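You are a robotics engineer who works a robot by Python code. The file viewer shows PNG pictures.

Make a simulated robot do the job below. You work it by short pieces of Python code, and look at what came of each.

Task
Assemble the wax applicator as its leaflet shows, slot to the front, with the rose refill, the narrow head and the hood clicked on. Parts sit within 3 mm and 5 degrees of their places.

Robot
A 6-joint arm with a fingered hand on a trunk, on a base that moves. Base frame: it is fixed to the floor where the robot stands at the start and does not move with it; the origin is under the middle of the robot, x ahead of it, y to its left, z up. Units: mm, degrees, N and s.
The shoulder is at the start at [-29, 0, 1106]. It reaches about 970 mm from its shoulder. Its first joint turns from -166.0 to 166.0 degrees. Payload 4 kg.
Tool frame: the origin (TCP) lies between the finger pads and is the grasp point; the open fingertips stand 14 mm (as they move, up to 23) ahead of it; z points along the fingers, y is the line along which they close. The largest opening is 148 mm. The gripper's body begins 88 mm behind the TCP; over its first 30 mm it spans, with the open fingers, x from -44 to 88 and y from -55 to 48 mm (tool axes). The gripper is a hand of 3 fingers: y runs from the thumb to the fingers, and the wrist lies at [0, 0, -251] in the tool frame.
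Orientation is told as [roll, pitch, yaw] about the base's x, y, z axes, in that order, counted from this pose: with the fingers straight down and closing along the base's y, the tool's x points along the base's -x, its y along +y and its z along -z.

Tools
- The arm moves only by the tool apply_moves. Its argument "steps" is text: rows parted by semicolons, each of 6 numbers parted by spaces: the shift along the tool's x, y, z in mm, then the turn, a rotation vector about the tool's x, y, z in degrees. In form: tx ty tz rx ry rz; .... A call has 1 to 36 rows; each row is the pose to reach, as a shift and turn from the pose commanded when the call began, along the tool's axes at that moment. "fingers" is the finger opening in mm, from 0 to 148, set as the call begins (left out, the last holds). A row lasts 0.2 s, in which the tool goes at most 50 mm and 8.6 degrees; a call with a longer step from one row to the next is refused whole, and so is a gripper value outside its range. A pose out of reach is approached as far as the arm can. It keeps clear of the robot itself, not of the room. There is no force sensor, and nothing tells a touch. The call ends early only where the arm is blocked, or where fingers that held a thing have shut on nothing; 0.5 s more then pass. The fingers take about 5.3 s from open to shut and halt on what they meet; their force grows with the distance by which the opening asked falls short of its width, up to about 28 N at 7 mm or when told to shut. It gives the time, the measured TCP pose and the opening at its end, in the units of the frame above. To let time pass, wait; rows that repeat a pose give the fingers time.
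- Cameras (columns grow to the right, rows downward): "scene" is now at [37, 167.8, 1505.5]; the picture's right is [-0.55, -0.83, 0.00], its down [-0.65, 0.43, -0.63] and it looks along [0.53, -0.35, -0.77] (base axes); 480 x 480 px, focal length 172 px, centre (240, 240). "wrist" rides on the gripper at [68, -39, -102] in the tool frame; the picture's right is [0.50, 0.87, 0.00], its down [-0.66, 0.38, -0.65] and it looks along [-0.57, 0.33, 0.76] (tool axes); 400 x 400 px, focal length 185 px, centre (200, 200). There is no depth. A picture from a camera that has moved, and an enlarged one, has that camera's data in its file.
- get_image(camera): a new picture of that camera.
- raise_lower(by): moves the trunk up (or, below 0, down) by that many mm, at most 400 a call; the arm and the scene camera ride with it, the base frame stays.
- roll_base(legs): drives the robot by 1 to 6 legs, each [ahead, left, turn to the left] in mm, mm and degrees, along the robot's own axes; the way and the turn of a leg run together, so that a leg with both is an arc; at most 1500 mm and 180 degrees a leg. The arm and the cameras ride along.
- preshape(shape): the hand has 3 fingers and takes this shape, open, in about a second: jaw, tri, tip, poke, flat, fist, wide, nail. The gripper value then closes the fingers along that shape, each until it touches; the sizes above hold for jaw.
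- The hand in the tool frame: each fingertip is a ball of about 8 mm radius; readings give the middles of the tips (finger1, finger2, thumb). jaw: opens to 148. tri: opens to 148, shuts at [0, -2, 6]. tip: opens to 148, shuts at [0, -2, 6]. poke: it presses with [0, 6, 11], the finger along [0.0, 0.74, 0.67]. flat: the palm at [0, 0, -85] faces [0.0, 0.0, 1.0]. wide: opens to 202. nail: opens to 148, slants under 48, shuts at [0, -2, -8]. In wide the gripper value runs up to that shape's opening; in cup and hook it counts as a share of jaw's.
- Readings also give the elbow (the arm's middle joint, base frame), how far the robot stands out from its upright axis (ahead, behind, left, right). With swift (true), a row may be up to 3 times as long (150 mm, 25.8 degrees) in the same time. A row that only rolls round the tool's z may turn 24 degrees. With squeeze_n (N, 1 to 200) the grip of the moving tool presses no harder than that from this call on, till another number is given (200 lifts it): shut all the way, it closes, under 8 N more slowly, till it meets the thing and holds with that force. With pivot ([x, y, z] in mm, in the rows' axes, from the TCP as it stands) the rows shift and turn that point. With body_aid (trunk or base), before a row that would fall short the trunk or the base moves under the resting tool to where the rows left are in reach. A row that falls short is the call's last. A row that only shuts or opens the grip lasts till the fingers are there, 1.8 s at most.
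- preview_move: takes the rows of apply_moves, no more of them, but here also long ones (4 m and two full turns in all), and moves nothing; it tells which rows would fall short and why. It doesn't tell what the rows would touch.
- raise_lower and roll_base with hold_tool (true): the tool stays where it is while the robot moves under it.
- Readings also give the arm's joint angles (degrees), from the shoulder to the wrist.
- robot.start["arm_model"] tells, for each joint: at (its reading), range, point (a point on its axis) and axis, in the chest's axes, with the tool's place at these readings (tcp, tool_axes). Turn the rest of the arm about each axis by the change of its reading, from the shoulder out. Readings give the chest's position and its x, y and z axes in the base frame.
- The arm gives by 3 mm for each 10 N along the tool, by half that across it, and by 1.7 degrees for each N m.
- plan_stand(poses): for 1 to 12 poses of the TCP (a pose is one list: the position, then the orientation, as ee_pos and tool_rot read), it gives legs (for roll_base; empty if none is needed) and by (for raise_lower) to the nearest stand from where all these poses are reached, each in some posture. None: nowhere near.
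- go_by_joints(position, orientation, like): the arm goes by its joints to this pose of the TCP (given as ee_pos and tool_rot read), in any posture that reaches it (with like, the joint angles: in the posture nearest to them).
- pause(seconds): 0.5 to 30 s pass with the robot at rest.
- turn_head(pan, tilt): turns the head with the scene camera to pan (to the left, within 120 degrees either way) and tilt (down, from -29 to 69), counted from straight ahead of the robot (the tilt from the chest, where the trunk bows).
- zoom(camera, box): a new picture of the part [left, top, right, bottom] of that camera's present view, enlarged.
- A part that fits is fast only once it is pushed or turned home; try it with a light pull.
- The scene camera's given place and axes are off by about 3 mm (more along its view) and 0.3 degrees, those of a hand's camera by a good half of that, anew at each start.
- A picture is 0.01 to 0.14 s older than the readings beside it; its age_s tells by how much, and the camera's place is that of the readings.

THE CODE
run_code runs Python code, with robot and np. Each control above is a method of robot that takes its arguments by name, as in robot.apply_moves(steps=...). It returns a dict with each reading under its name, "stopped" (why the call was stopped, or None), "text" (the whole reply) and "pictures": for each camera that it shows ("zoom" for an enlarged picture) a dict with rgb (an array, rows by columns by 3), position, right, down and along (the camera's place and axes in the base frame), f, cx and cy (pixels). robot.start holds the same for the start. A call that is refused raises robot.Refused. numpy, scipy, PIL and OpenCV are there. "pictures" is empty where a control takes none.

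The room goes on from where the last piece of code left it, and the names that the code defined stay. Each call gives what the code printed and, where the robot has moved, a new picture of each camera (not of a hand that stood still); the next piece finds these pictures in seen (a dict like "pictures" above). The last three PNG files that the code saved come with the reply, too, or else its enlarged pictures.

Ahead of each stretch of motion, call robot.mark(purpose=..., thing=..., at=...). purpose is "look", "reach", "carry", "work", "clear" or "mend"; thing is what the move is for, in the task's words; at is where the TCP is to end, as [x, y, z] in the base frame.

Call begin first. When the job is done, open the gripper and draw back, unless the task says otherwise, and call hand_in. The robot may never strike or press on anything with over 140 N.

Request:
begin()

```text
The code runs in /workdir/runs/start0.
clock: 0.0
ee_pos: [244.5, -243.6, 1110.1]
tool_rot: [0.1, 0.1, 0.1]
opening: 147.8
shape: jaw
fingertips: [[71.4, 41.8, 5.7], [-71.6, 40.8, 5.9], [-0.3, -82.2, 5.9]]
joint angles: [46.3, -5.8, 0.0, 116.0, 6.9, 64.0, -139.1]
elbow: [25.5, -0.8, 1475.1]
trunk travel left (down, up): [-257.0, 60.0]
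robot x, y, heading: [2.3, -1.3, -0.2]
stands out: [327.0, 289.0, 357.0, 335.0]
chest position: [-59.9, -0.2, 1111.0]
chest axes: [[0.9889, 0.0, -0.1489], [0.0, 1.0, 0.0], [0.1489, 0.0, 0.9889]]
head pan, tilt: [-33.5, 50.7]
at 0 s; pictures: scene, wrist
```

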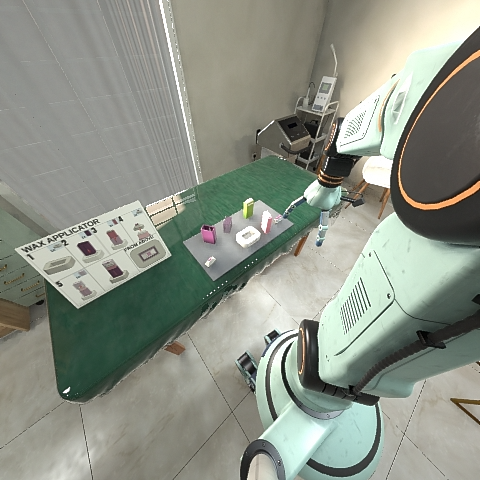

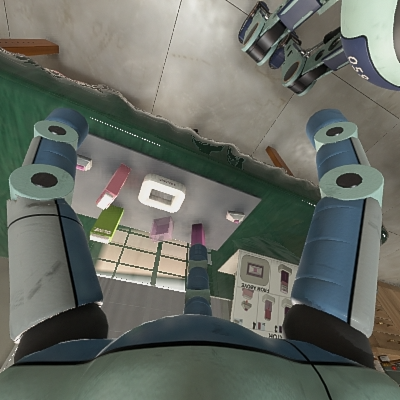

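```python
from PIL import Image
import json
print(robot.start.keys())
print(robot.start['arm_model'])
def save(p,name):
    Image.fromarray(p['rgb'].astype(np.uint8)).save(name)
def Z(cam,box,name):
    r=robot.zoom(camera=cam,box=box)
    p=r['pictures']['zoom']; save(p,name); return p
z1=Z('scene',[10,170,180,340],'z1.png')
z2=Z('scene',[180,180,300,300],'z2.png')
z3=Z('wrist',[60,110,260,310],'z3.png')
print({k:(v if k!='rgb' else v.shape) for k,v in z1.items()})
```

```text
dict_keys(['stopped', 'text', 'clock', 'ee_pos', 'tool_rot', 'opening', 'shape', 'fingertips', 'joint angles', 'elbow', 'trunk travel left (down, up)', 'robot x, y, heading', 'stands out', 'chest position', 'chest axes', 'head pan, tilt', 'pictures', 'arm_model'])
{'at': [46.35, -5.82, 0.0, 116.02, 6.89, 64.02, -139.07], 'range': [[-164.0, 164.0], [-84.0, 118.0], [0.0, 0.0], [2.0, 147.0], [-164.0, 164.0], [-115.0, 115.0], [-172.0, 172.0]], 'point': [[30.0, 0.0, -167.5], [30.0, 0.0, 0.0], [22.1, 8.2, 111.7], [29.9, 0.1, 376.3], [110.6, -84.5, 373.8], [262.8, -244.1, 292.7], [273.3, -244.1, 223.5]], 'axis': [[0.0, 0.0, -1.0], [0.7236, 0.6903, 0.0], [0.0, 0.0, 0.0], [0.7236, 0.6903, 0.0], [0.6478, -0.6791, -0.3453], [0.7469, 0.6553, 0.1127], [0.1492, 0.0, -0.9888]], 'slides': [False, False, False, False, False, False, False], 'tcp': [300.2, -244.1, 44.8], 'tool_axes': [[-0.9888, -0.0002, -0.1492], [-0.0001, 1.0, -0.0001], [0.1492, 0.0, -0.9888]]}
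{'position': array([  37. ,  167.8, 1505.5]), 'right': array([-0.5526, -0.8334,  0.    ]), 'down': array([-0.6451,  0.4278, -0.6331]), 'along': array([ 0.5276, -0.3499, -0.7741]), 'f': 484.7, 'cx': 649.4, 'cy': 197.6, 'age_s': 0.039, 'rgb': (480, 480, 3)}
at 0 s; pictures: z1.png, z2.png, z3.png
```

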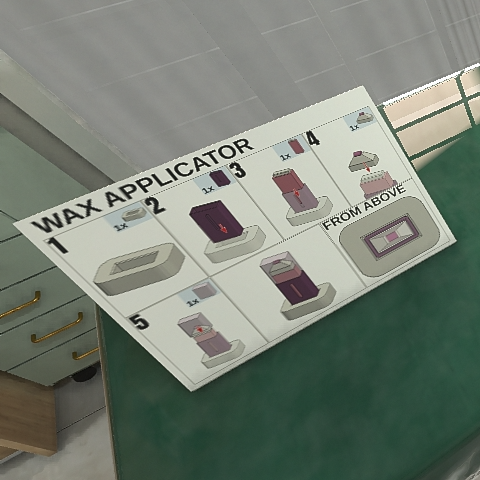

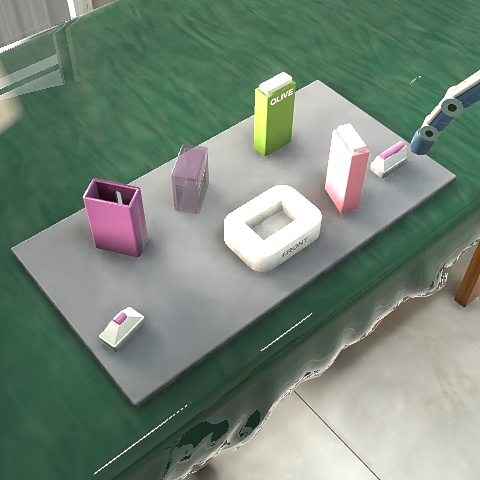

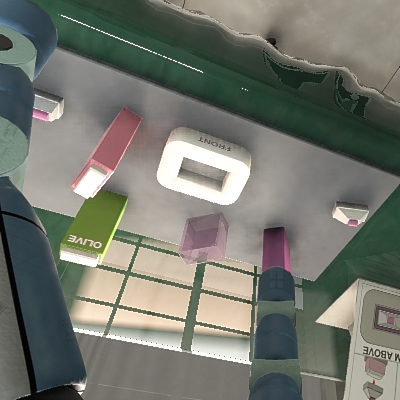

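```python
z1=Z('scene',[30,220,110,300],'z1.png')
z2=Z('scene',[90,195,170,275],'z2.png')
z3=Z('scene',[60,240,140,320],'z3.png')
```

```text
at 0 s; pictures: z1.png, z2.png, z3.png
```

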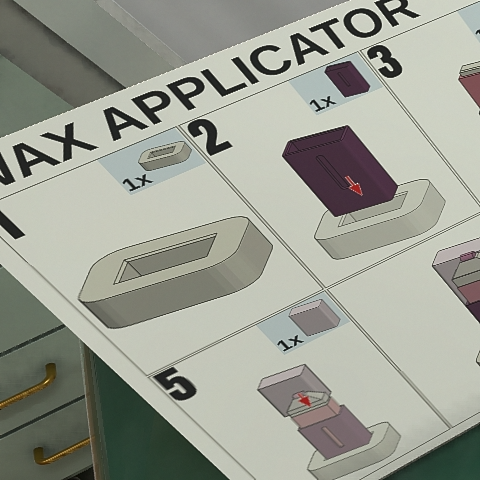

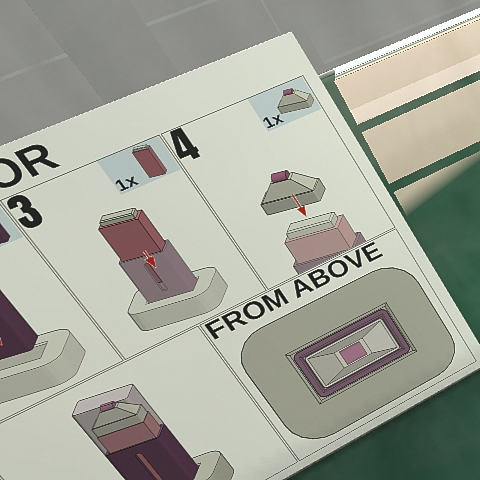

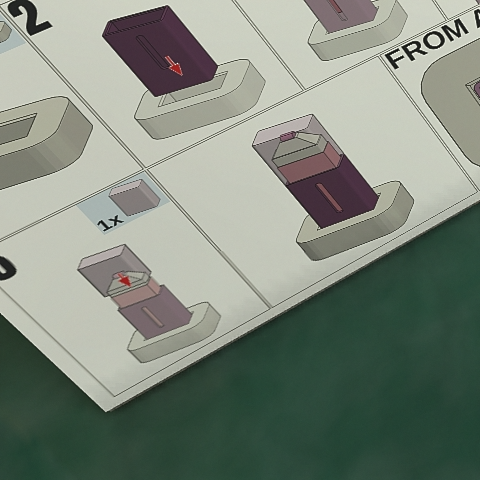

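```python
s1=Z('scene',[190,210,240,260],'z1.png')
s2=Z('scene',[225,210,275,260],'z2.png')
s3=Z('scene',[238,190,288,240],'z3.png')
```

```text
at 0 s; pictures: z1.png, z2.png, z3.png
```

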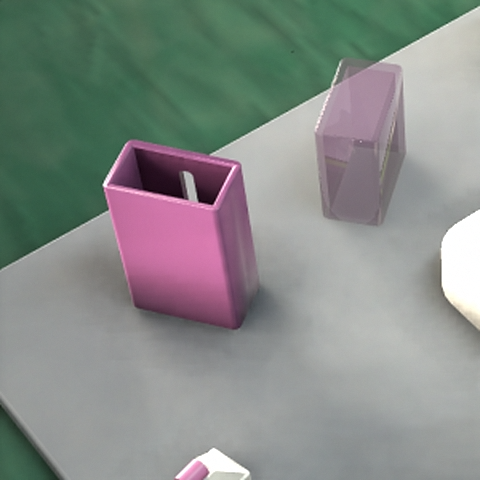

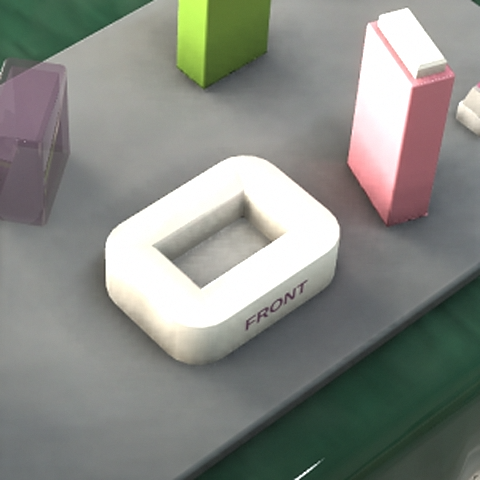

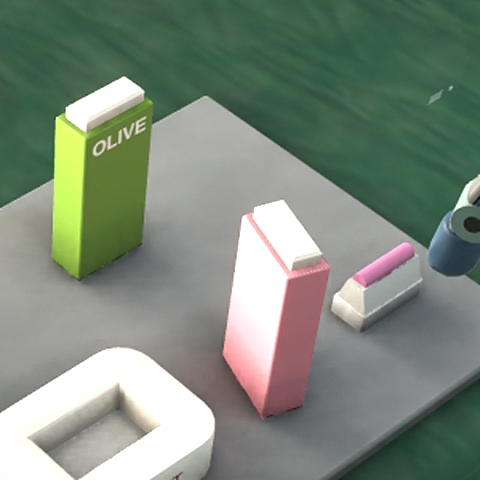

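```python
s4=Z('scene',[195,245,225,275],'z1.png')
w1=Z('wrist',[70,150,170,250],'z2.png')
w2=Z('wrist',[150,160,250,260],'z3.png')
for p in (s4,w1,w2): print({k:(v if k!='rgb' else v.shape) for k,v in p.items()})
```

```text
{'position': array([  37. ,  167.8, 1505.5]), 'right': array([-0.5526, -0.8334,  0.    ]), 'down': array([-0.6451,  0.4278, -0.6331]), 'along': array([ 0.5276, -0.3499, -0.7741]), 'f': 2746.4, 'cx': 720.0, 'cy': -80.0, 'age_s': 0.039, 'rgb': (480, 480, 3)}
{'position': array([ 176.9, -282. , 1211.6]), 'right': array([-0.4991,  0.8665,  0.0014]), 'down': array([0.6558, 0.3767, 0.6542]), 'along': array([ 0.5663,  0.3275, -0.7564]), 'f': 740.7, 'cx': 520.0, 'cy': 200.0, 'age_s': 0.035, 'rgb': (400, 400, 3)}
{'position': array([ 176.9, -282. , 1211.6]), 'right': array([-0.4991,  0.8665,  0.0014]), 'down': array([0.6558, 0.3767, 0.6542]), 'along': array([ 0.5663,  0.3275, -0.7564]), 'f': 740.7, 'cx': 200.0, 'cy': 160.0, 'age_s': 0.035, 'rgb': (400, 400, 3)}
at 0 s; pictures: z1.png, z2.png, z3.png
```

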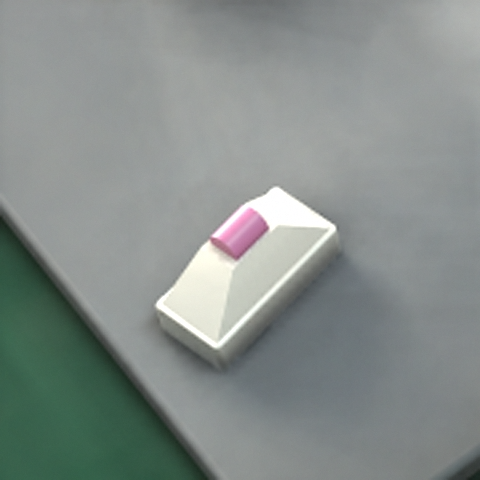

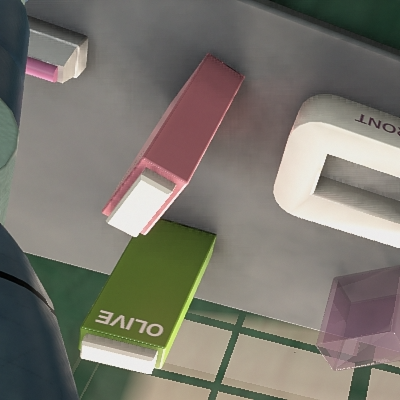

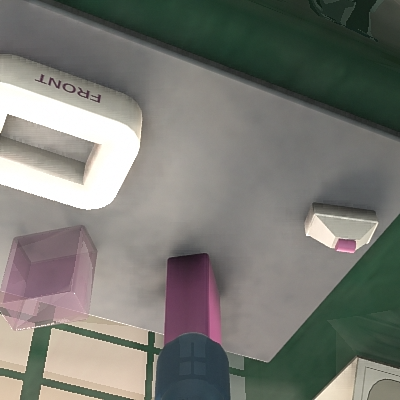

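```python
def ray(p,u,v):
    d=np.array(p['along'])+np.array(p['right'])*(u-p['cx'])/p['f']+np.array(p['down'])*(v-p['cy'])/p['f']
    return np.array(p['position'],float),d/np.linalg.norm(d)
def tri(*obs):
    A=np.zeros((3,3));b=np.zeros(3);rs=[]
    for p,u,v in obs:
        o,d=ray(p,u,v);M=np.eye(3)-np.outer(d,d);A+=M;b+=M@o;rs.append((o,M))
    X=np.linalg.solve(A,b)
    return np.round(X,1),[round(float(np.linalg.norm(M@(X-o))),1) for o,M in rs]
def onz(p,u,v,z):
    o,d=ray(p,u,v);return np.round(o+d*(z-o[2])/d[2],1)
def proj(p,X):
    X=np.atleast_2d(np.array(X,float))-np.array(p['position'])
    z=X@np.array(p['along'])
    return np.stack([p['cx']+p['f']*(X@np.array(p['right']))/z,p['cy']+p['f']*(X@np.array(p['down']))/z],1)
print('rose bottom near corner L',tri((s3,265,416),(w1,245,77)))
print('rose bottom near corner R',tri((s3,303,405),(w1,208,54)))
print('olive bottom',tri((s3,78,279),(w1,216,234)))
print('olive top',tri((s3,82,138),(w1,165,349)))
print('pocket near-left',tri((s2,201,288),(w2,99,144)))
print('pocket far-left',tri((s2,152,246),(w2,82,184)))
print('pocket near-right',tri((s2,288,232),(w2,7,114)))
print('head roller',tri((s4,240,228),(w2,346,247)))
print('sleeve bottom',tri((s1,238,329),(w2,207,253)))
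```

```text
rose bottom near corner L (array([ 496.2, -310. ,  777.8]), [2.3, 2.3])
rose bottom near corner R (array([ 492.7, -336.5,  774.9]), [2.6, 2.6])
olive bottom (array([ 656.6, -287.8,  773.2]), [2.5, 2.5])
olive top (array([ 656.2, -287. ,  888.2]), [3.2, 3.2])
pocket near-left (array([ 500.2, -176. ,  805.4]), [2.8, 2.8])
pocket far-left (array([ 540.7, -170.6,  805.7]), [3.3, 3.3])
pocket near-right (array([ 508.1, -241.6,  803.9]), [3.2, 3.2])
head roller (array([495.5,  38.3, 809.2]), [3.3, 3.3])
sleeve bottom (array([589.9, -34.2, 774.3]), [3.4, 3.4])
at 0 s; pictures: none, as the robot has not moved
```

```python
h1=Z('scene',[270,160,370,260],'z1.png')
h2=Z('scene',[220,20,480,280],'z2.png')
print(robot.start['text'])
```

```text
clock: 0.0
ee_pos: [244.5, -243.6, 1110.1]
tool_rot: [0.1, 0.1, 0.1]
opening: 147.8
shape: jaw
fingertips: [[71.4, 41.8, 5.7], [-71.6, 40.8, 5.9], [-0.3, -82.2, 5.9]]
joint angles: [46.3, -5.8, 0.0, 116.0, 6.9, 64.0, -139.1]
elbow: [25.5, -0.8, 1475.1]
trunk travel left (down, up): [-257.0, 60.0]
robot x, y, heading: [2.3, -1.3, -0.2]
stands out: [327.0, 289.0, 357.0, 335.0]
chest position: [-59.9, -0.2, 1111.0]
chest axes: [[0.9889, 0.0, -0.1489], [0.0, 1.0, 0.0], [0.1489, 0.0, 0.9889]]
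head pan, tilt: [-33.5, 50.7]
at 0 s; pictures: z1.png, z2.png
```

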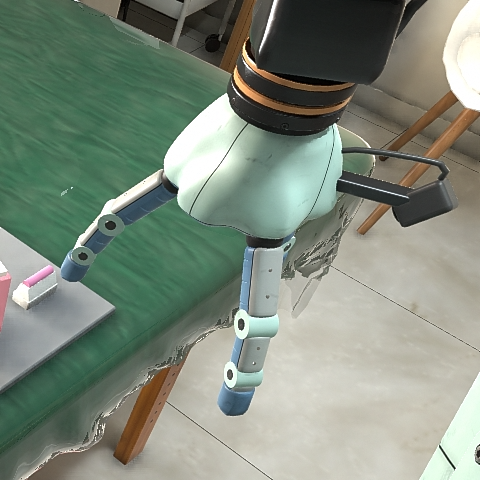

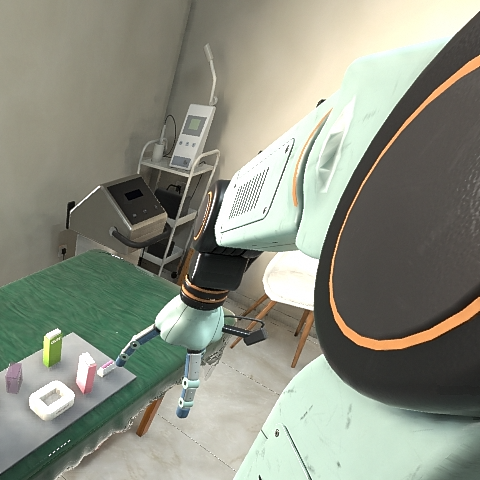

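```python
z0=775
def vert(p,top,bot,z0):
    B=onz(p,*bot,z0);o,d=ray(p,*top)
    t=np.dot(B[:2]-o[:2],d[:2])/np.dot(d[:2],d[:2]);return B,round(o[2]+t*d[2],1)
print('sleeve',vert(s1,(104,186),(135,307),z0),vert(s1,(219,210),(240,330),z0))
for z in (860,865):
    print([onz(s1,*q,z) for q in [(104,186),(219,210),(243,162),(130,139)]])
print('hood',vert(s1,(315,134),(323,219),z0),vert(s1,(380,143),(380,226),z0))
print([onz(s1,*q,835) for q in [(315,134),(380,143),(404,65),(341,58)]])
print('rose',vert(s3,(289,279),(265,416),z0),vert(s3,(329,265),(303,405),z0),vert(s3,(243,216),(223,355),z0))
print([onz(s3,*q,887) for q in [(289,279),(329,265),(243,216)]])
print('head',[onz(s4,*q,785) for q in [(155,306),(218,350),(338,229),(276,186)]],vert(s4,(218,350),(222,369),z0))
print('pocket',[onz(s2,*q,805) for q in [(201,288),(152,246),(245,190),(288,232)]])
print('pocket w',[onz(w2,*q,805) for q in [(99,144),(82,184),(7,114)]],[onz(w1,*q,805) for q in [(327,154),(314,194)]])
a=Z('wrist',[140,175,206,241],'z1.png')
b=Z('wrist',[130,160,196,226],'z2.png')
c=Z('wrist',[185,190,251,256],'z3.png')
w3,w4,w5=a,b,c
```

```text
sleeve (array([631.4,   8.4, 775. ]), np.float64(875.8)) (array([583.9, -33.4, 775. ]), np.float64(875.4))
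[array([646.2,   4.2, 860. ]), array([597.1, -38.8, 860. ]), array([620.9, -65.9, 860. ]), array([670.3, -22.7, 860. ])]
[array([641.5,   5.5, 865. ]), array([592.7, -37.2, 865. ]), array([616.4, -64.1, 865. ]), array([665.4, -21.2, 865. ])]
hood (array([ 630.4, -114. ,  775. ]), np.float64(846.3)) (array([ 607. , -139.3,  775. ]), np.float64(844.6))
[array([ 640.2, -119.6,  835. ]), array([ 613.7, -146.7,  835. ]), array([ 660.7, -191.9,  835. ]), array([ 686.5, -164. ,  835. ])]
rose (array([ 495.3, -310.6,  775. ]), np.float64(886.4)) (array([ 489.6, -334.9,  775. ]), np.float64(888.2)) (array([ 548.3, -320.6,  775. ]), np.float64(887.1))
[array([ 494.8, -310.2,  887. ]), array([ 491.3, -335.2,  887. ]), array([ 548.1, -321. ,  887. ])]
head [array([496.7,  69. , 785. ]), array([472.3,  60.1, 785. ]), array([490.3,   9.4, 785. ]), array([515.2,  18. , 785. ])] (array([471.8,  60.6, 775. ]), np.float64(786.0))
pocket [array([ 497.1, -174.9,  805. ]), array([ 537.3, -169.4,  805. ]), array([ 543.1, -237.8,  805. ]), array([ 503.5, -239.2,  805. ])]
pocket w [array([ 504.1, -175.9,  805. ]), array([ 545.7, -170.5,  805. ]), array([ 511.2, -242.1,  805. ])] [array([ 511.2, -242.1,  805. ]), array([ 550.3, -237.5,  805. ])]
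at 0 s; pictures: z1.png, z2.png, z3.png
```

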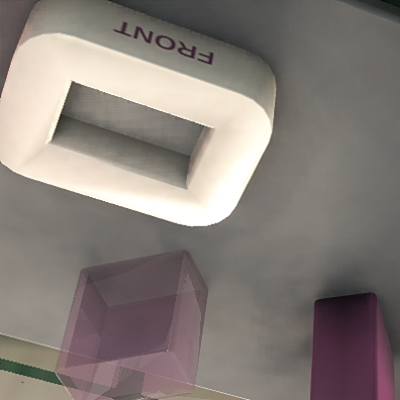

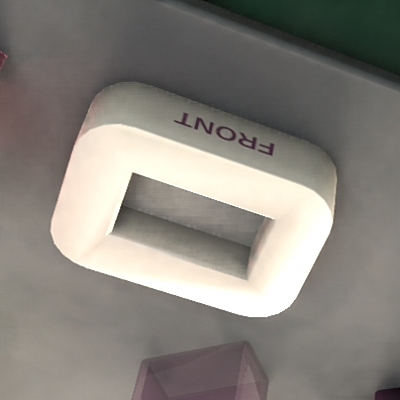

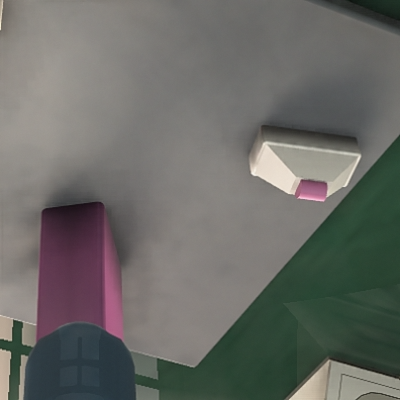

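```python
from scipy.spatial.transform import Rotation as Rot
from scipy.interpolate import PchipInterpolator, CubicSpline
R0=np.diag([-1.,1,-1])
def RM(rpy): return Rot.from_euler('xyz',rpy,degrees=True).as_matrix()@R0
cmd={'p':np.array([244.1,-244.0,1110.3]),'rpy':np.array([0.,0,0])}
log=[]
def rows_for(poses):
    Rc=RM(cmd['rpy']);out=[]
    for q in poses:
        t=Rc.T@(np.array(q[:3])-cmd['p']);rv=Rot.from_matrix(Rc.T@RM(q[3:])).as_rotvec(degrees=True)
        out.append(' '.join('%.3f'%x for x in list(t)+list(rv)))
    return '; '.join(out)
def path(wps,v=40,w=7.5,blend=30,ease=True,nmin=1):
    P=[np.r_[cmd['p'],cmd['rpy']]]+[np.array(q,float) for q in wps]
    pts=[P[0]]
    for i in range(1,len(P)-1):
        a,b,c=P[i-1],P[i],P[i+1]
        la=np.linalg.norm((b-a)[:3]);lc=np.linalg.norm((c-b)[:3])
        A=b+(a-b)*min(.5,blend/max(la,1e-6));C=b+(c-b)*min(.5,blend/max(lc,1e-6))
        for t in np.linspace(0,1,12): pts.append((1-t)**2*A+2*t*(1-t)*b+t*t*C)
    pts.append(P[-1]);pts=np.array(pts);d=np.diff(pts,axis=0)
    s=np.r_[0,np.cumsum(np.maximum(np.linalg.norm(d[:,:3],axis=1)/v,np.linalg.norm(d[:,3:],axis=1)/w)+1e-9)]
    n=max(nmin,int(np.ceil(s[-1])))
    while True:
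        sp=np.ones(n)
        if ease:
            k=np.arange(n);sp=np.minimum(1,np.minimum((k+1)/2.5,(n-k)/3.0))
        if s[-1]/sp.sum()<=1: break
        n+=1
    u=np.cumsum(sp)/sp.sum()*s[-1]
    return [np.array([np.interp(x,s,pts[:,j]) for j in range(6)]) for x in u]
def show(r):
    print({k:r.get(k) for k in ('stopped','clock','ee_pos','tool_rot','opening','fingertips','joint angles','chest position')})
def do(poses,**kw):
    r=robot.apply_moves(steps=rows_for(poses),**kw)
    cmd['p']=np.array(poses[-1][:3],float);cmd['rpy']=np.array(poses[-1][3:],float)
    log.append((cmd['p'].copy(),cmd['rpy'].copy(),r));show(r);print('cmd',np.round(cmd['p'],1),np.round(cmd['rpy'],2))
    if r['stopped']: print(r['text'])
    return r
test=[[619,-33,950,0,0,-49],[619,-33,865,0,0,-49],[619,-33,970,0,0,-49],[570,-120,970,0,0,-110],[526,-197,950,0,0,-173],[526,-197,870,0,0,-173],[510,-325,880,0,0,-101],[510,-325,1020,0,0,-101],[526,-197,1020,0,0,-173],[495,48,790,0,0,-160],[640,-145,840,0,0,-134],[640,-145,1010,0,0,-134]]
print(robot.preview_move(steps=rows_for(test))['text'])
```

```text
every row is in reach
fingertips at the last pose, as now bent (base frame): [[719.0, -122.0, 1004.0], [621.0, -225.0, 1004.0], [582.0, -88.0, 1004.0]]
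at 0 s; pictures: scene, wrist
```

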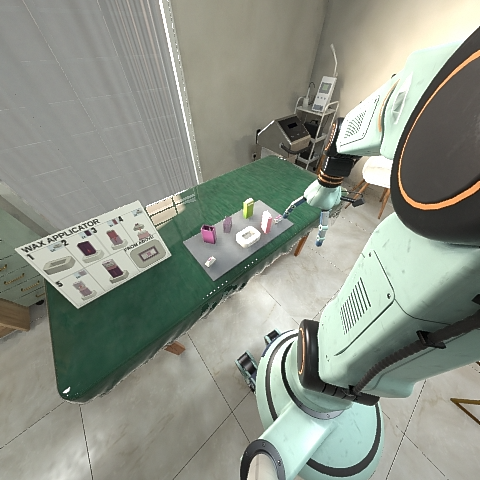

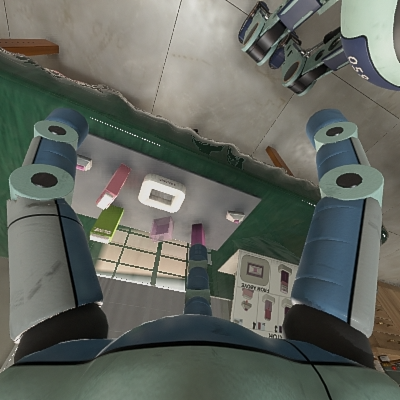

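```python
views={}
def look(cam,X,size,name=None,full=None):
    p=full if full is not None else robot.get_image(camera=cam)['pictures'][cam]
    N=p['rgb'].shape[0]
    u,v=proj(p,X)[0];dep=(np.array(X)-p['position'])@p['along']
    h=max(N/12,size/2*p['f']/dep);h=int(min(np.ceil(h),N/2))
    u=int(np.clip(round(u),h,N-h));v=int(np.clip(round(v),h,N-h))
    q=robot.zoom(camera=cam,box=[u-h,v-h,u+h,v+h])['pictures']['zoom']
    if name: save(q,name)
    return q
robot.mark(purpose='reach',thing='sleeve of the wax applicator',at=[619,-33,866])
r=do(path([[612,-37,975,0,0,-49],[619,-33,925,0,0,-49]],v=48,blend=60),fingers=84)
```

```text
{'stopped': None, 'clock': 2.9, 'ee_pos': [618.9, -33.9, 923.8], 'tool_rot': [-0.4, -0.1, -48.9], 'opening': 83.9, 'fingertips': [[42.7, 25.9, 5.9], [-43.0, 25.1, 5.6], [-0.2, -50.0, 5.8]], 'joint angles': [3.0, 45.3, 0.0, 62.9, 0.2, 63.3, -44.1], 'chest position': [-59.9, -0.2, 1111.0]}
cmd [619. -33. 925.] [  0.   0. -49.]
at 3 s; pictures: scene, wrist
```

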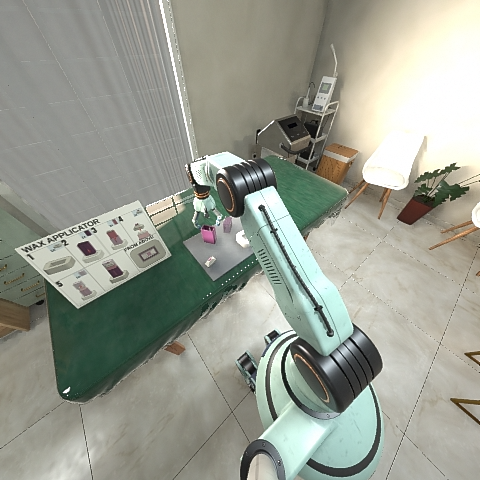

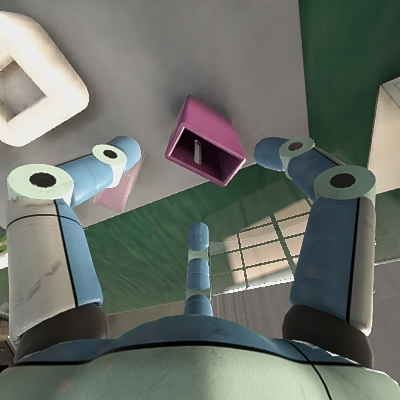

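```python
g=robot.get_image(camera='wrist');print(g['text'])
W=g['pictures']['wrist'];print({k:v for k,v in W.items() if k!='rgb'})
print({k:v for k,v in r['pictures']['wrist'].items() if k!='rgb'} if r['pictures'] else None)
def big(p,name,k=2):
    im=Image.fromarray(p['rgb'].astype(np.uint8));im.resize((im.width*k,im.height*k),Image.BICUBIC).save(name)
b0=W
b1=Z('wrist',[155,90,255,190],'z1.png');big(b1,'z1.png')
b2=Z('wrist',[0,5,150,155],'z2.png');big(b2,'z2.png')
bs=Z('scene',[175,180,245,250],'z3.png');big(bs,'z3.png')
```

```text
taken
{'position': array([ 545.7,   -7.4, 1025.6]), 'right': array([ 0.3248,  0.9457, -0.0055]), 'down': array([ 0.7165, -0.2423,  0.6543]), 'along': array([ 0.6175, -0.2164, -0.7563]), 'f': 185.2, 'cx': 200.0, 'cy': 200.0, 'age_s': 0.035}
None
at 3 s; pictures: z1.png, z2.png, z3.png
```

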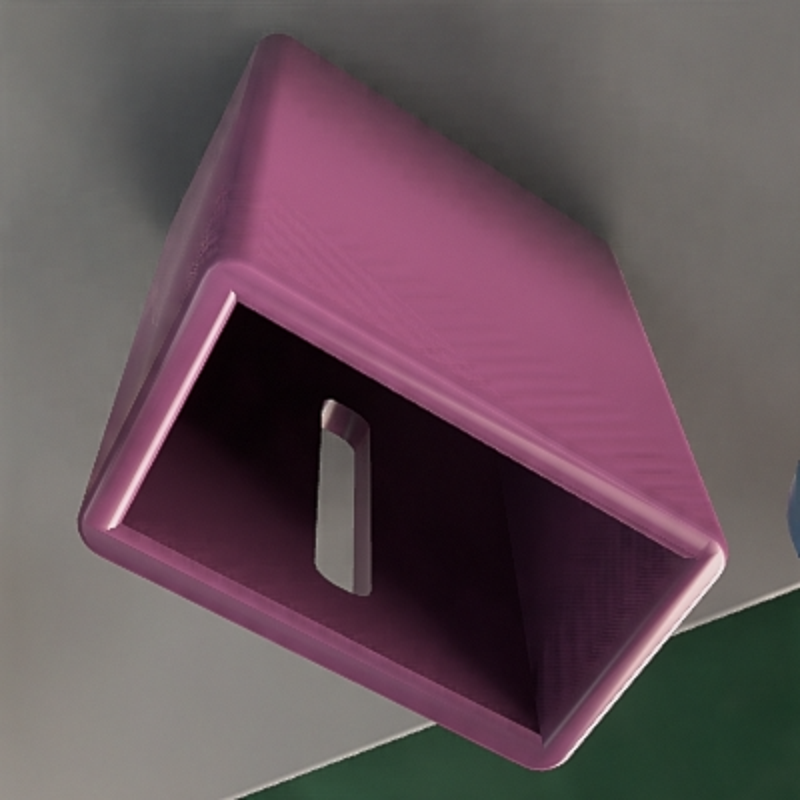

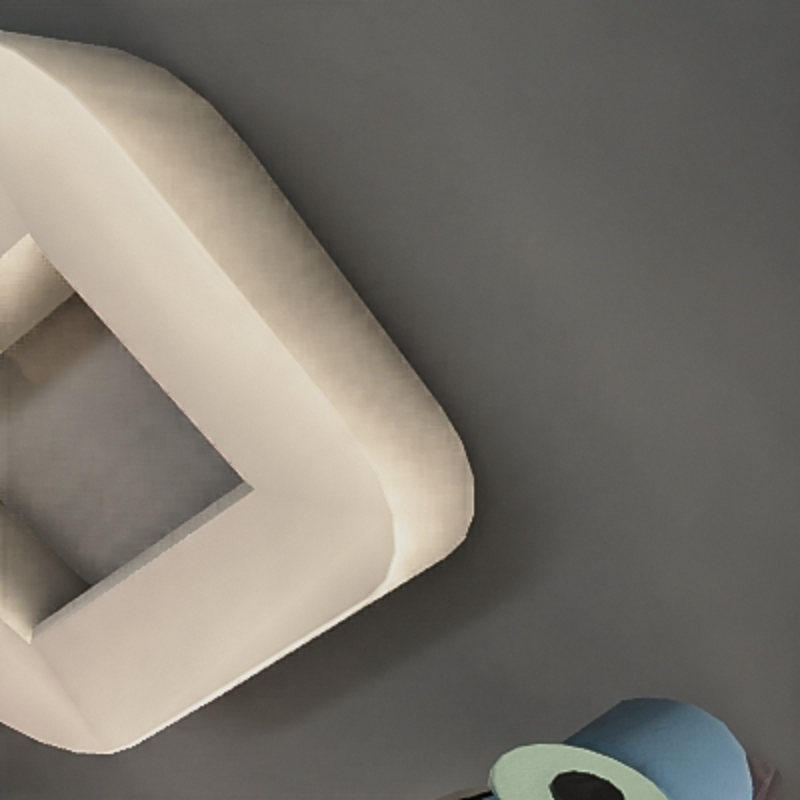

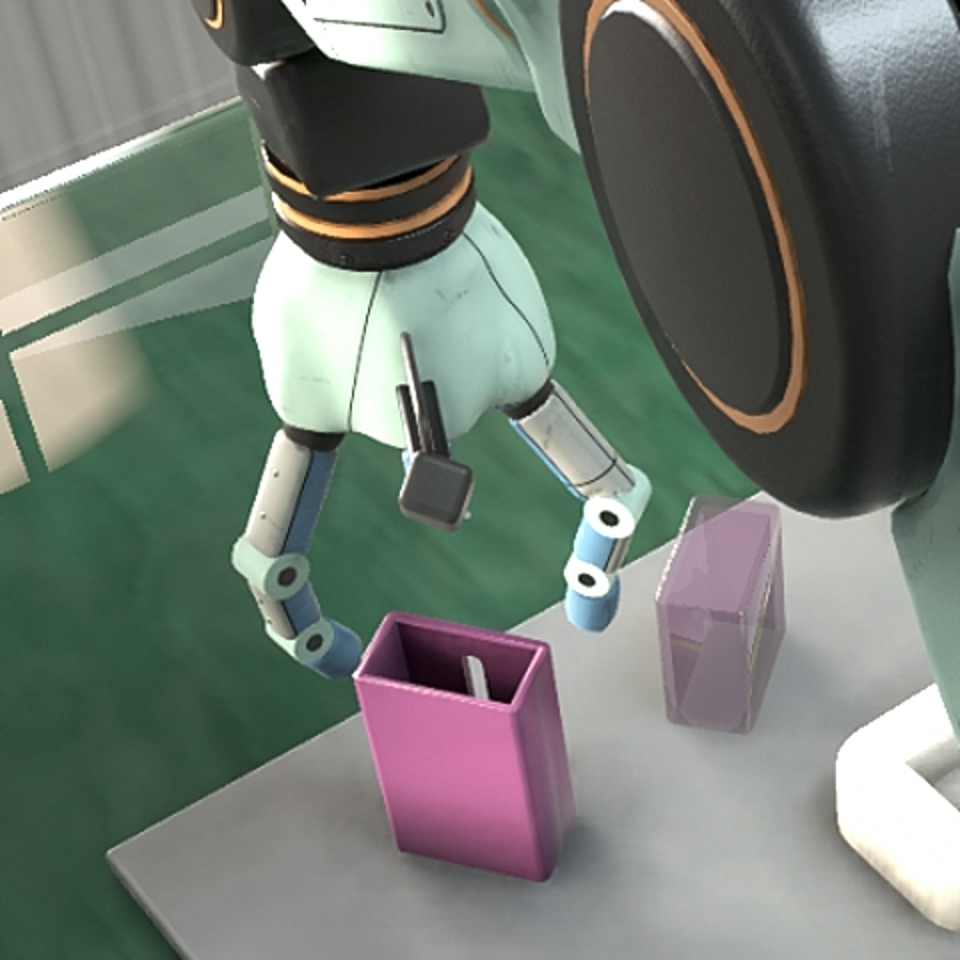

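```python
import cv2, itertools
from scipy.optimize import least_squares
from scipy.ndimage import map_coordinates, gaussian_filter
def rv(x): return Rot.from_rotvec(np.radians(x)).as_matrix()
def camfix(p,mount,view=None):
    C=np.stack([p['right'],p['down'],p['along']],1);U,_,Vt=np.linalg.svd(C);C=U@Vt
    pos=np.array(p['position'],float)+C@mount[:3];C=C@rv(mount[3:])
    if view is not None: pos=pos+view[:3];C=rv(view[3:])@C
    q=dict(p);q.update(position=pos,right=C[:,0],down=C[:,1],along=C[:,2]);return q
def rays(p,uv):
    uv=np.atleast_2d(uv)
    d=p['along']+np.outer((uv[:,0]-p['cx'])/p['f'],p['right'])+np.outer((uv[:,1]-p['cy'])/p['f'],p['down'])
    return d/np.linalg.norm(d,axis=1)[:,None]
# box: centre c, rotation R, half sizes h (x thin, y long, z up), edge radius rho; edge id = signs with a 0 along the edge
EDGES=[e for e in itertools.product((-1,0,1),repeat=3) if e.count(0)==1]
def edge3d(box,e):
    c,R,h,rho=box;e=np.array(e);k=int(np.where(e==0)[0][0]);hh=np.array(h)-rho
    m=c+R@(e*hh);return m,R[:,k],hh[k],R@e
def sil_edges(box,p):
    c,R,h,rho=box;o=R.T@(p['position']-c);out=[]
    for e in EDGES:
        f=[e[i]*o[i]>h[i]-rho for i in range(3) if e[i]!=0]
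        if f[0]!=f[1]: out.append(e)
    return out
def sil_pts(box,e,p,ts):
    m,d,L,out=edge3d(box,e);n=np.cross(m-p['position'],d);n/=np.linalg.norm(n)
    if n@(m-box[0])<0:n=-n
    return m+np.outer(ts,d)*L+n*box[3],n
def sil_res(box,e,p,uv):
    m,d,L,out=edge3d(box,e);D=rays(p,uv);n=np.cross(D,d);n/=np.linalg.norm(n,axis=1)[:,None]
    s=np.sign(n@(m-box[0]))
    return (n@(p['position']-m))*s-box[3]
def find_edge(p,box,e,rng=4,t0=-.85,t1=.85,n=12,thr=3,sig=.8):
    X,nn=sil_pts(box,e,p,np.linspace(t0,t1,n));uv=proj(p,X);tv=uv[-1]-uv[0];tv/=np.linalg.norm(tv);nv=np.array([-tv[1],tv[0]])
    im=gaussian_filter(p['rgb'].astype(float),(sig,sig,0));N=im.shape[0];out=[]
    ss=np.arange(-rng-1,rng+1.01,.25)
    for q in uv:
        if min(q)<rng+3 or max(q)>N-rng-3: continue
        prof=0
        for a in (-2,-1,0,1,2):
            P=q+a*tv+np.outer(ss,nv)-.5
            prof=prof+np.stack([map_coordinates(im[...,c],[P[:,1],P[:,0]],order=1) for c in range(3)],1)/5
        gr=np.linalg.norm(prof[4:]-prof[:-4],axis=1);s2_=ss[2:-2];i=int(np.argmax(gr))
        if gr[i]<thr or i<2 or i>len(gr)-3: continue
        lo,hi=max(0,i-4),min(len(gr),i+5);wt=np.maximum(gr[lo:hi]-.7*gr[i],0)
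        out.append(q+nv*(wt@s2_[lo:hi])/wt.sum())
    return np.array(out)
def overlay(p,boxes,name,pts=None,k=2,alle=False):
    im=cv2.resize(p['rgb'].astype(np.uint8),None,fx=k,fy=k,interpolation=cv2.INTER_CUBIC)
    for b in boxes:
        se=sil_edges(b,p)
        for e in (EDGES if alle else se):
            X,_=sil_pts(b,e,p,np.array([-1.,1]));uv=proj(p,X)*k-.5
            cv2.line(im,tuple((uv[0]*16).astype(int).tolist()),tuple((uv[1]*16).astype(int).tolist()),(0,255,255) if e in se else (255,255,0),1,cv2.LINE_AA,4)
    if pts is not None:
        for q in pts: cv2.circle(im,tuple(((np.array(q)*k-.5)*16).astype(int).tolist()),24,(255,0,0),-1,cv2.LINE_AA,4)
    Image.fromarray(im).save(name);return im
def Rz(a): return rv([0,0,a])
def upbox(x,y,yaw,zb,t,w,h,rho): return (np.array([x,y,zb+h/2]),Rz(yaw),np.array([t,w,h])/2,rho)
# parameters: name -> [value, prior, sigma]
PAR={}
def addp(n,v,s): PAR[n]=[np.array(v,float),np.array(v,float),np.broadcast_to(np.array(s,float),np.shape(v)).copy()]
addp('mS',np.zeros(6),[3,3,5,.3,.3,.3]);addp('mW',np.zeros(6),[1.7,1.7,2.5,.17,.17,.17])
def addview(n): addp(n,np.zeros(6),[.3,.3,.3,.08,.08,.08])
addview('A');addview('B')
addp('z0',[775],20);addp('base',[526,-206,7],20);addp('pocket',[41,66,30],10)
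addp('sleeve',[626,-26,-49],20);addp('sdim',[35,63.5,100,2],[10,10,10,.7]);addp('mat',[560,-170,0,260,560],100)
def val(): return {k:v[0] for k,v in PAR.items()}
def cam(p,vn,V=None):
    V=V or val()
    return camfix(p,V['mS']) if vn=='S' else camfix(p,V['mW'],V[vn])
MODEL={'sleeve':lambda V:upbox(*V['sleeve'],V['z0'][0],*V['sdim']),
       'pocket':lambda V:upbox(*V['base'],V['z0'][0],*V['pocket'],0)}
PT=[];ED={}
def pt(p,vn,m,c,uv,s=1.): PT.append((p,vn,m,np.array(c,float),np.array(uv,float),s))
def solve(free=None,verbose=True):
    names=free or list(PAR);x0=np.concatenate([PAR[n][0] for n in names]);V0=val()
    def unpack(x):
        V=dict(V0);i=0
        for n in names: k=len(PAR[n][0]);V[n]=x[i:i+k];i+=k
        return V
    def f(x,rep=False):
        V=unpack(x);out=[(V[n]-PAR[n][1])/PAR[n][2] for n in names];cc={};bb={}
        def C(p,vn):
            if id(p) not in cc: cc[id(p)]=cam(p,vn,V)
            return cc[id(p)]
        def B(m):
            if m not in bb: bb[m]=MODEL[m](V)
            return bb[m]
        for p,vn,m,c,uv,s in PT:
            b=B(m);e=(proj(C(p,vn),b[0]+b[1]@(c*b[2]))[0]-uv);out.append(e/s)
            if rep and np.abs(e/s).max()>1.5: print('pt',vn,m,c,np.round(e,1))
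        for (i,m,e),(p,vn,uv,s) in ED.items():
            r_=sil_res(B(m),e,C(p,vn),uv)
            z=r_/s;z=np.sign(z)*np.sqrt(2*(np.sqrt(1+z*z)-1))
            out.append(z*np.sqrt(3/len(uv)))
            if rep and abs(np.median(r_))>1.3*s: print('edge',vn,m,e,len(uv),np.round(np.median(r_),2),np.round(r_.std(),2))
        return np.concatenate(out)
    sol=least_squares(f,x0,x_scale='jac',max_nfev=30);V=unpack(sol.x);f(sol.x,verbose)
    sd=unpack(np.sqrt(np.diag(np.linalg.inv(sol.jac.T@sol.jac))))
    for n in names:
        PAR[n][0]=V[n].copy()
        if verbose: print(n,np.round(V[n],2),'+-',np.round(sd[n],2))
    if verbose: print('cost',sol.cost)
def grab(p,vn,m,rng=4,s=.3,skip=(),only=None,tr={},**kw):
    q=cam(p,vn);b=MODEL[m](val())
    for k in [k for k in ED if k[0]==id(p) and k[1]==m]: del ED[k]
    for e in (only or sil_edges(b,q)):
        if e in skip: continue
        t0,t1=tr.get(e,(-.85,.85));uv=find_edge(q,b,e,rng,t0,t1,**kw)
        if len(uv)>=4: ED[(id(p),m,e)]=(p,vn,uv,s)
def ov(p,vn,ms,name,**kw):
    pts=[q for k,v in ED.items() if k[0]==id(p) for q in v[2]]+[t[4] for t in PT if t[0] is p]
    return overlay(cam(p,vn),[MODEL[m](val()) for m in ms],name,pts,**kw)
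for c,uv in [((-1,1,1),(201,288)),((1,1,1),(152,246)),((1,-1,1),(245,189)),((-1,-1,1),(289,232))]: pt(s2,'S','pocket',c,uv,2)
for c,uv in [((-1,-1,1),(133,172)),((-1,1,1),(272,218)),((1,1,1),(248,279)),((1,-1,1),(111,233)),((1,1,-1),(252,247))]: pt(w4,'A','pocket',c,uv,1.2)
for c,uv in [((-1,1,1),(15,116.5)),((1,1,1),(127,244)),((1,-1,1),(15.5,321))]: pt(b2,'B','pocket',c,uv,.8)
for c,uv in [((-1,-1,1),(107,127)),((1,-1,1),(36,272)),((1,1,1),(276,391)),((-1,1,1),(368,275))]: pt(b1,'B','sleeve',c,uv,6)
for c,uv in [((-1,1,1),(103,186)),((-1,-1,1),(219,211)),((1,-1,1),(244,162)),((1,1,1),(130,138))]: pt(s1,'S','sleeve',c,uv,4)
solve()
ov(b1,'B',['sleeve'],'z1.png');ov(s1,'S',['sleeve'],'z2.png');ov(w5,'A',['sleeve'],'z3.png');
```

```text
pt A pocket [-1.  1.  1.] [3.8 0.6]
pt A pocket [ 1. -1.  1.] [-2.  2.]
pt B pocket [ 1. -1.  1.] [ 0.9 -1.8]
mS [-0.13 -1.66  1.57  0.26 -0.04  0.01] +- [2.56 2.59 4.22 0.18 0.17 0.26]
mW [ 0.17  0.41  1.68 -0.1   0.19  0.04] +- [1.43 1.52 2.05 0.15 0.13 0.16]
A [-0.01  0.05  0.1   0.03 -0.05  0.02] +- [0.3  0.3  0.3  0.08 0.07 0.08]
B [-0.01 -0.04 -0.11  0.05  0.02  0.  ] +- [0.3  0.3  0.3  0.08 0.08 0.08]
z0 [790.53] +- [2.65]
base [ 521.28 -204.61    5.67] +- [1.39 1.35 0.26]
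pocket [41.17 67.46 23.12] +- [0.32 0.41 1.03]
sleeve [622.78 -28.51 -48.76] +- [2.59 1.63 0.96]
sdim [35.54 63.61 88.78  2.  ] +- [1.46 1.77 3.72 0.7 ]
mat [ 560. -170.    0.  260.  560.] +- [100. 100. 100. 100. 100.]
cost 20.005086033965636
at 3 s; pictures: z1.png, z2.png, z3.png
```

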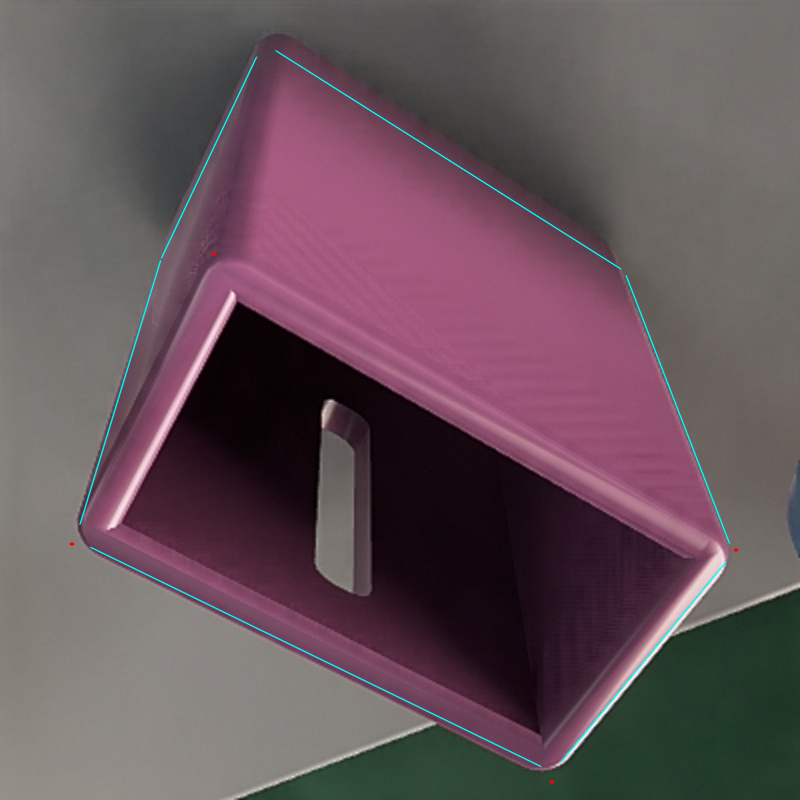

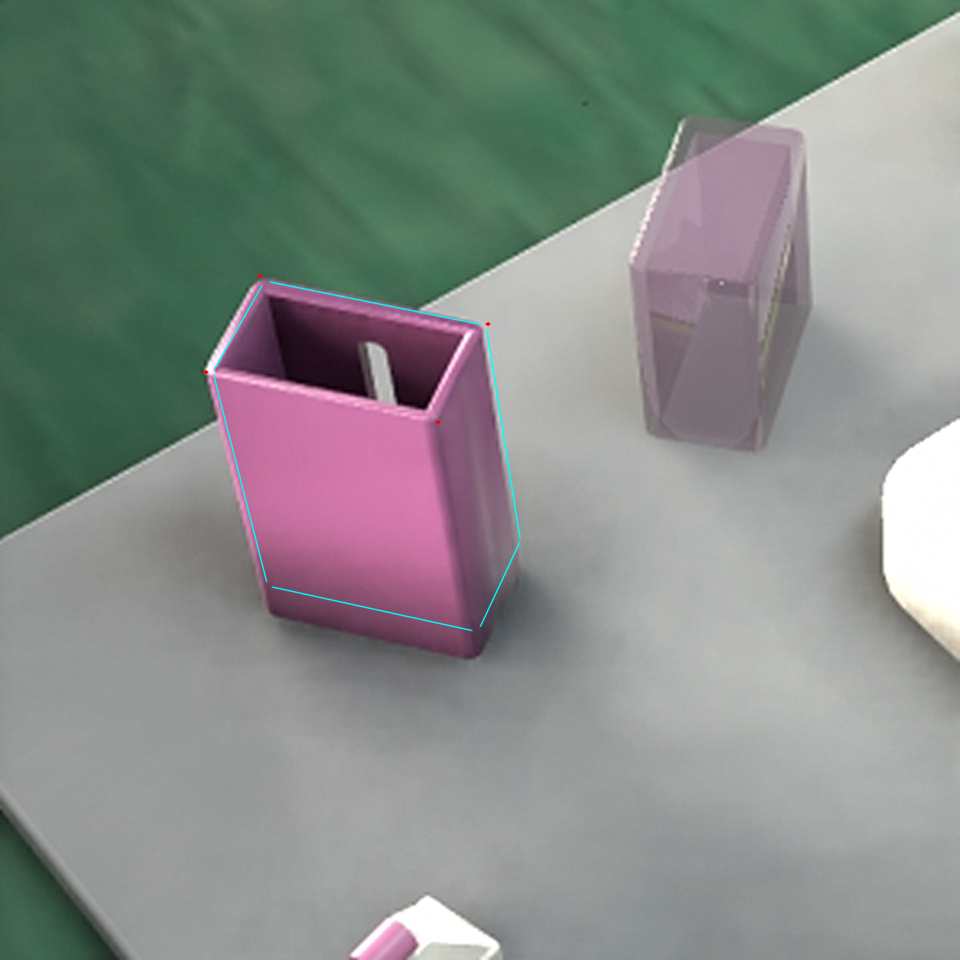

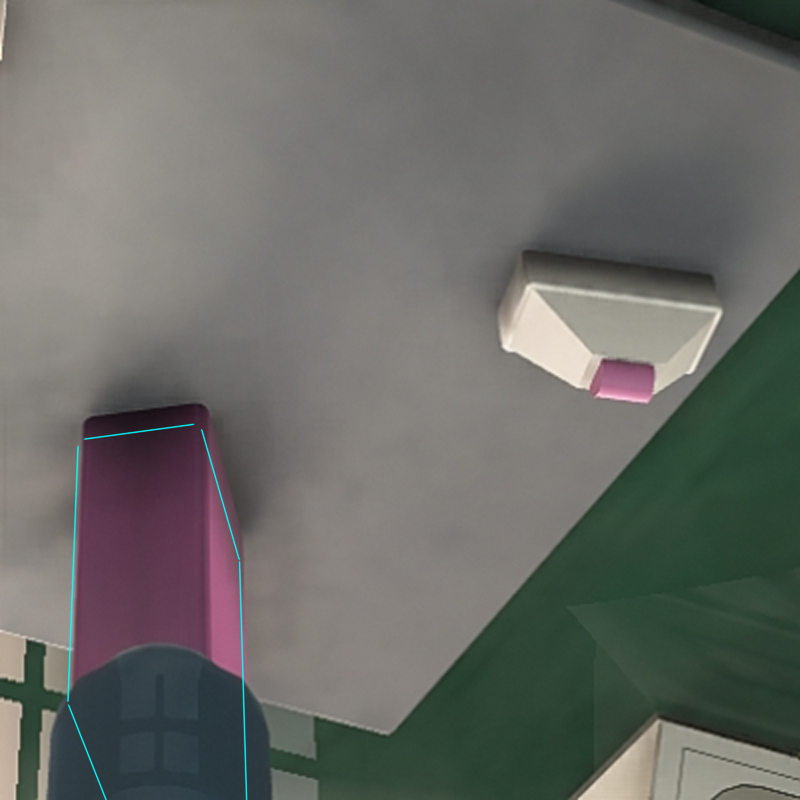

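```python
PT[:]=[t for t in PT if not (t[2]=='pocket' and t[3][2]<0)]
pt(s1,'S','sleeve',(-1,1,-1),(134,307),4);pt(s1,'S','sleeve',(-1,-1,-1),(240,331),4);pt(b1,'B','sleeve',(-1,-1,-1),(135,12),6);pt(w5,'A','sleeve',(-1,-1,-1),(103,201),4)
solve(verbose=False)
PT[:]=[t for t in PT if t[2]!='sleeve']
for rng in (7,3):
    grab(b1,'B','sleeve',rng,.2);grab(s1,'S','sleeve',rng,.4)
    grab(w5,'A','sleeve',rng,.3,only=[(0,-1,-1),(1,-1,0),(-1,0,-1),(-1,1,0)],tr={(1,-1,0):(-.85,.5),(-1,1,0):(-.85,0)})
    solve(verbose=rng==3)
ov(b1,'B',['sleeve'],'z1.png');ov(w4,'A',['pocket'],'z2.png',alle=True,k=3);ov(b2,'B',['pocket'],'z3.png',alle=True);
```

```text
pt S pocket [-1. -1.  1.] [ 3.5 -1.1]
pt A pocket [-1.  1.  1.] [4.  0.8]
pt A pocket [ 1. -1.  1.] [-2.3  2.5]
pt B pocket [ 1. -1.  1.] [ 1.1 -2.1]
mS [ 0.09 -0.89  3.01  0.25  0.03  0.25] +- [2.44 2.5  3.64 0.18 0.15 0.17]
mW [ 0.34  0.4   0.58  0.12  0.2  -0.01] +- [1.37 1.5  1.92 0.1  0.11 0.13]
A [-0.01  0.03  0.06 -0.03 -0.02  0.02] +- [0.3  0.3  0.3  0.08 0.07 0.07]
B [ 0.   -0.02 -0.06  0.07  0.    0.01] +- [0.3  0.3  0.3  0.07 0.08 0.07]
z0 [778.83] +- [2.5]
base [ 519.74 -205.75    5.75] +- [1.23 1.17 0.25]
pocket [41.52 67.77 33.44] +- [0.28 0.39 0.8 ]
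sleeve [621.36 -27.94 -49.07] +- [1.35 1.41 0.27]
sdim [ 35.92  63.85 102.57   2.4 ] +- [0.36 0.42 0.8  0.55]
mat [ 560. -170.    0.  260.  560.] +- [100. 100. 100. 100. 100.]
cost 30.3304255084472
at 3 s; pictures: z1.png, z2.png, z3.png
```

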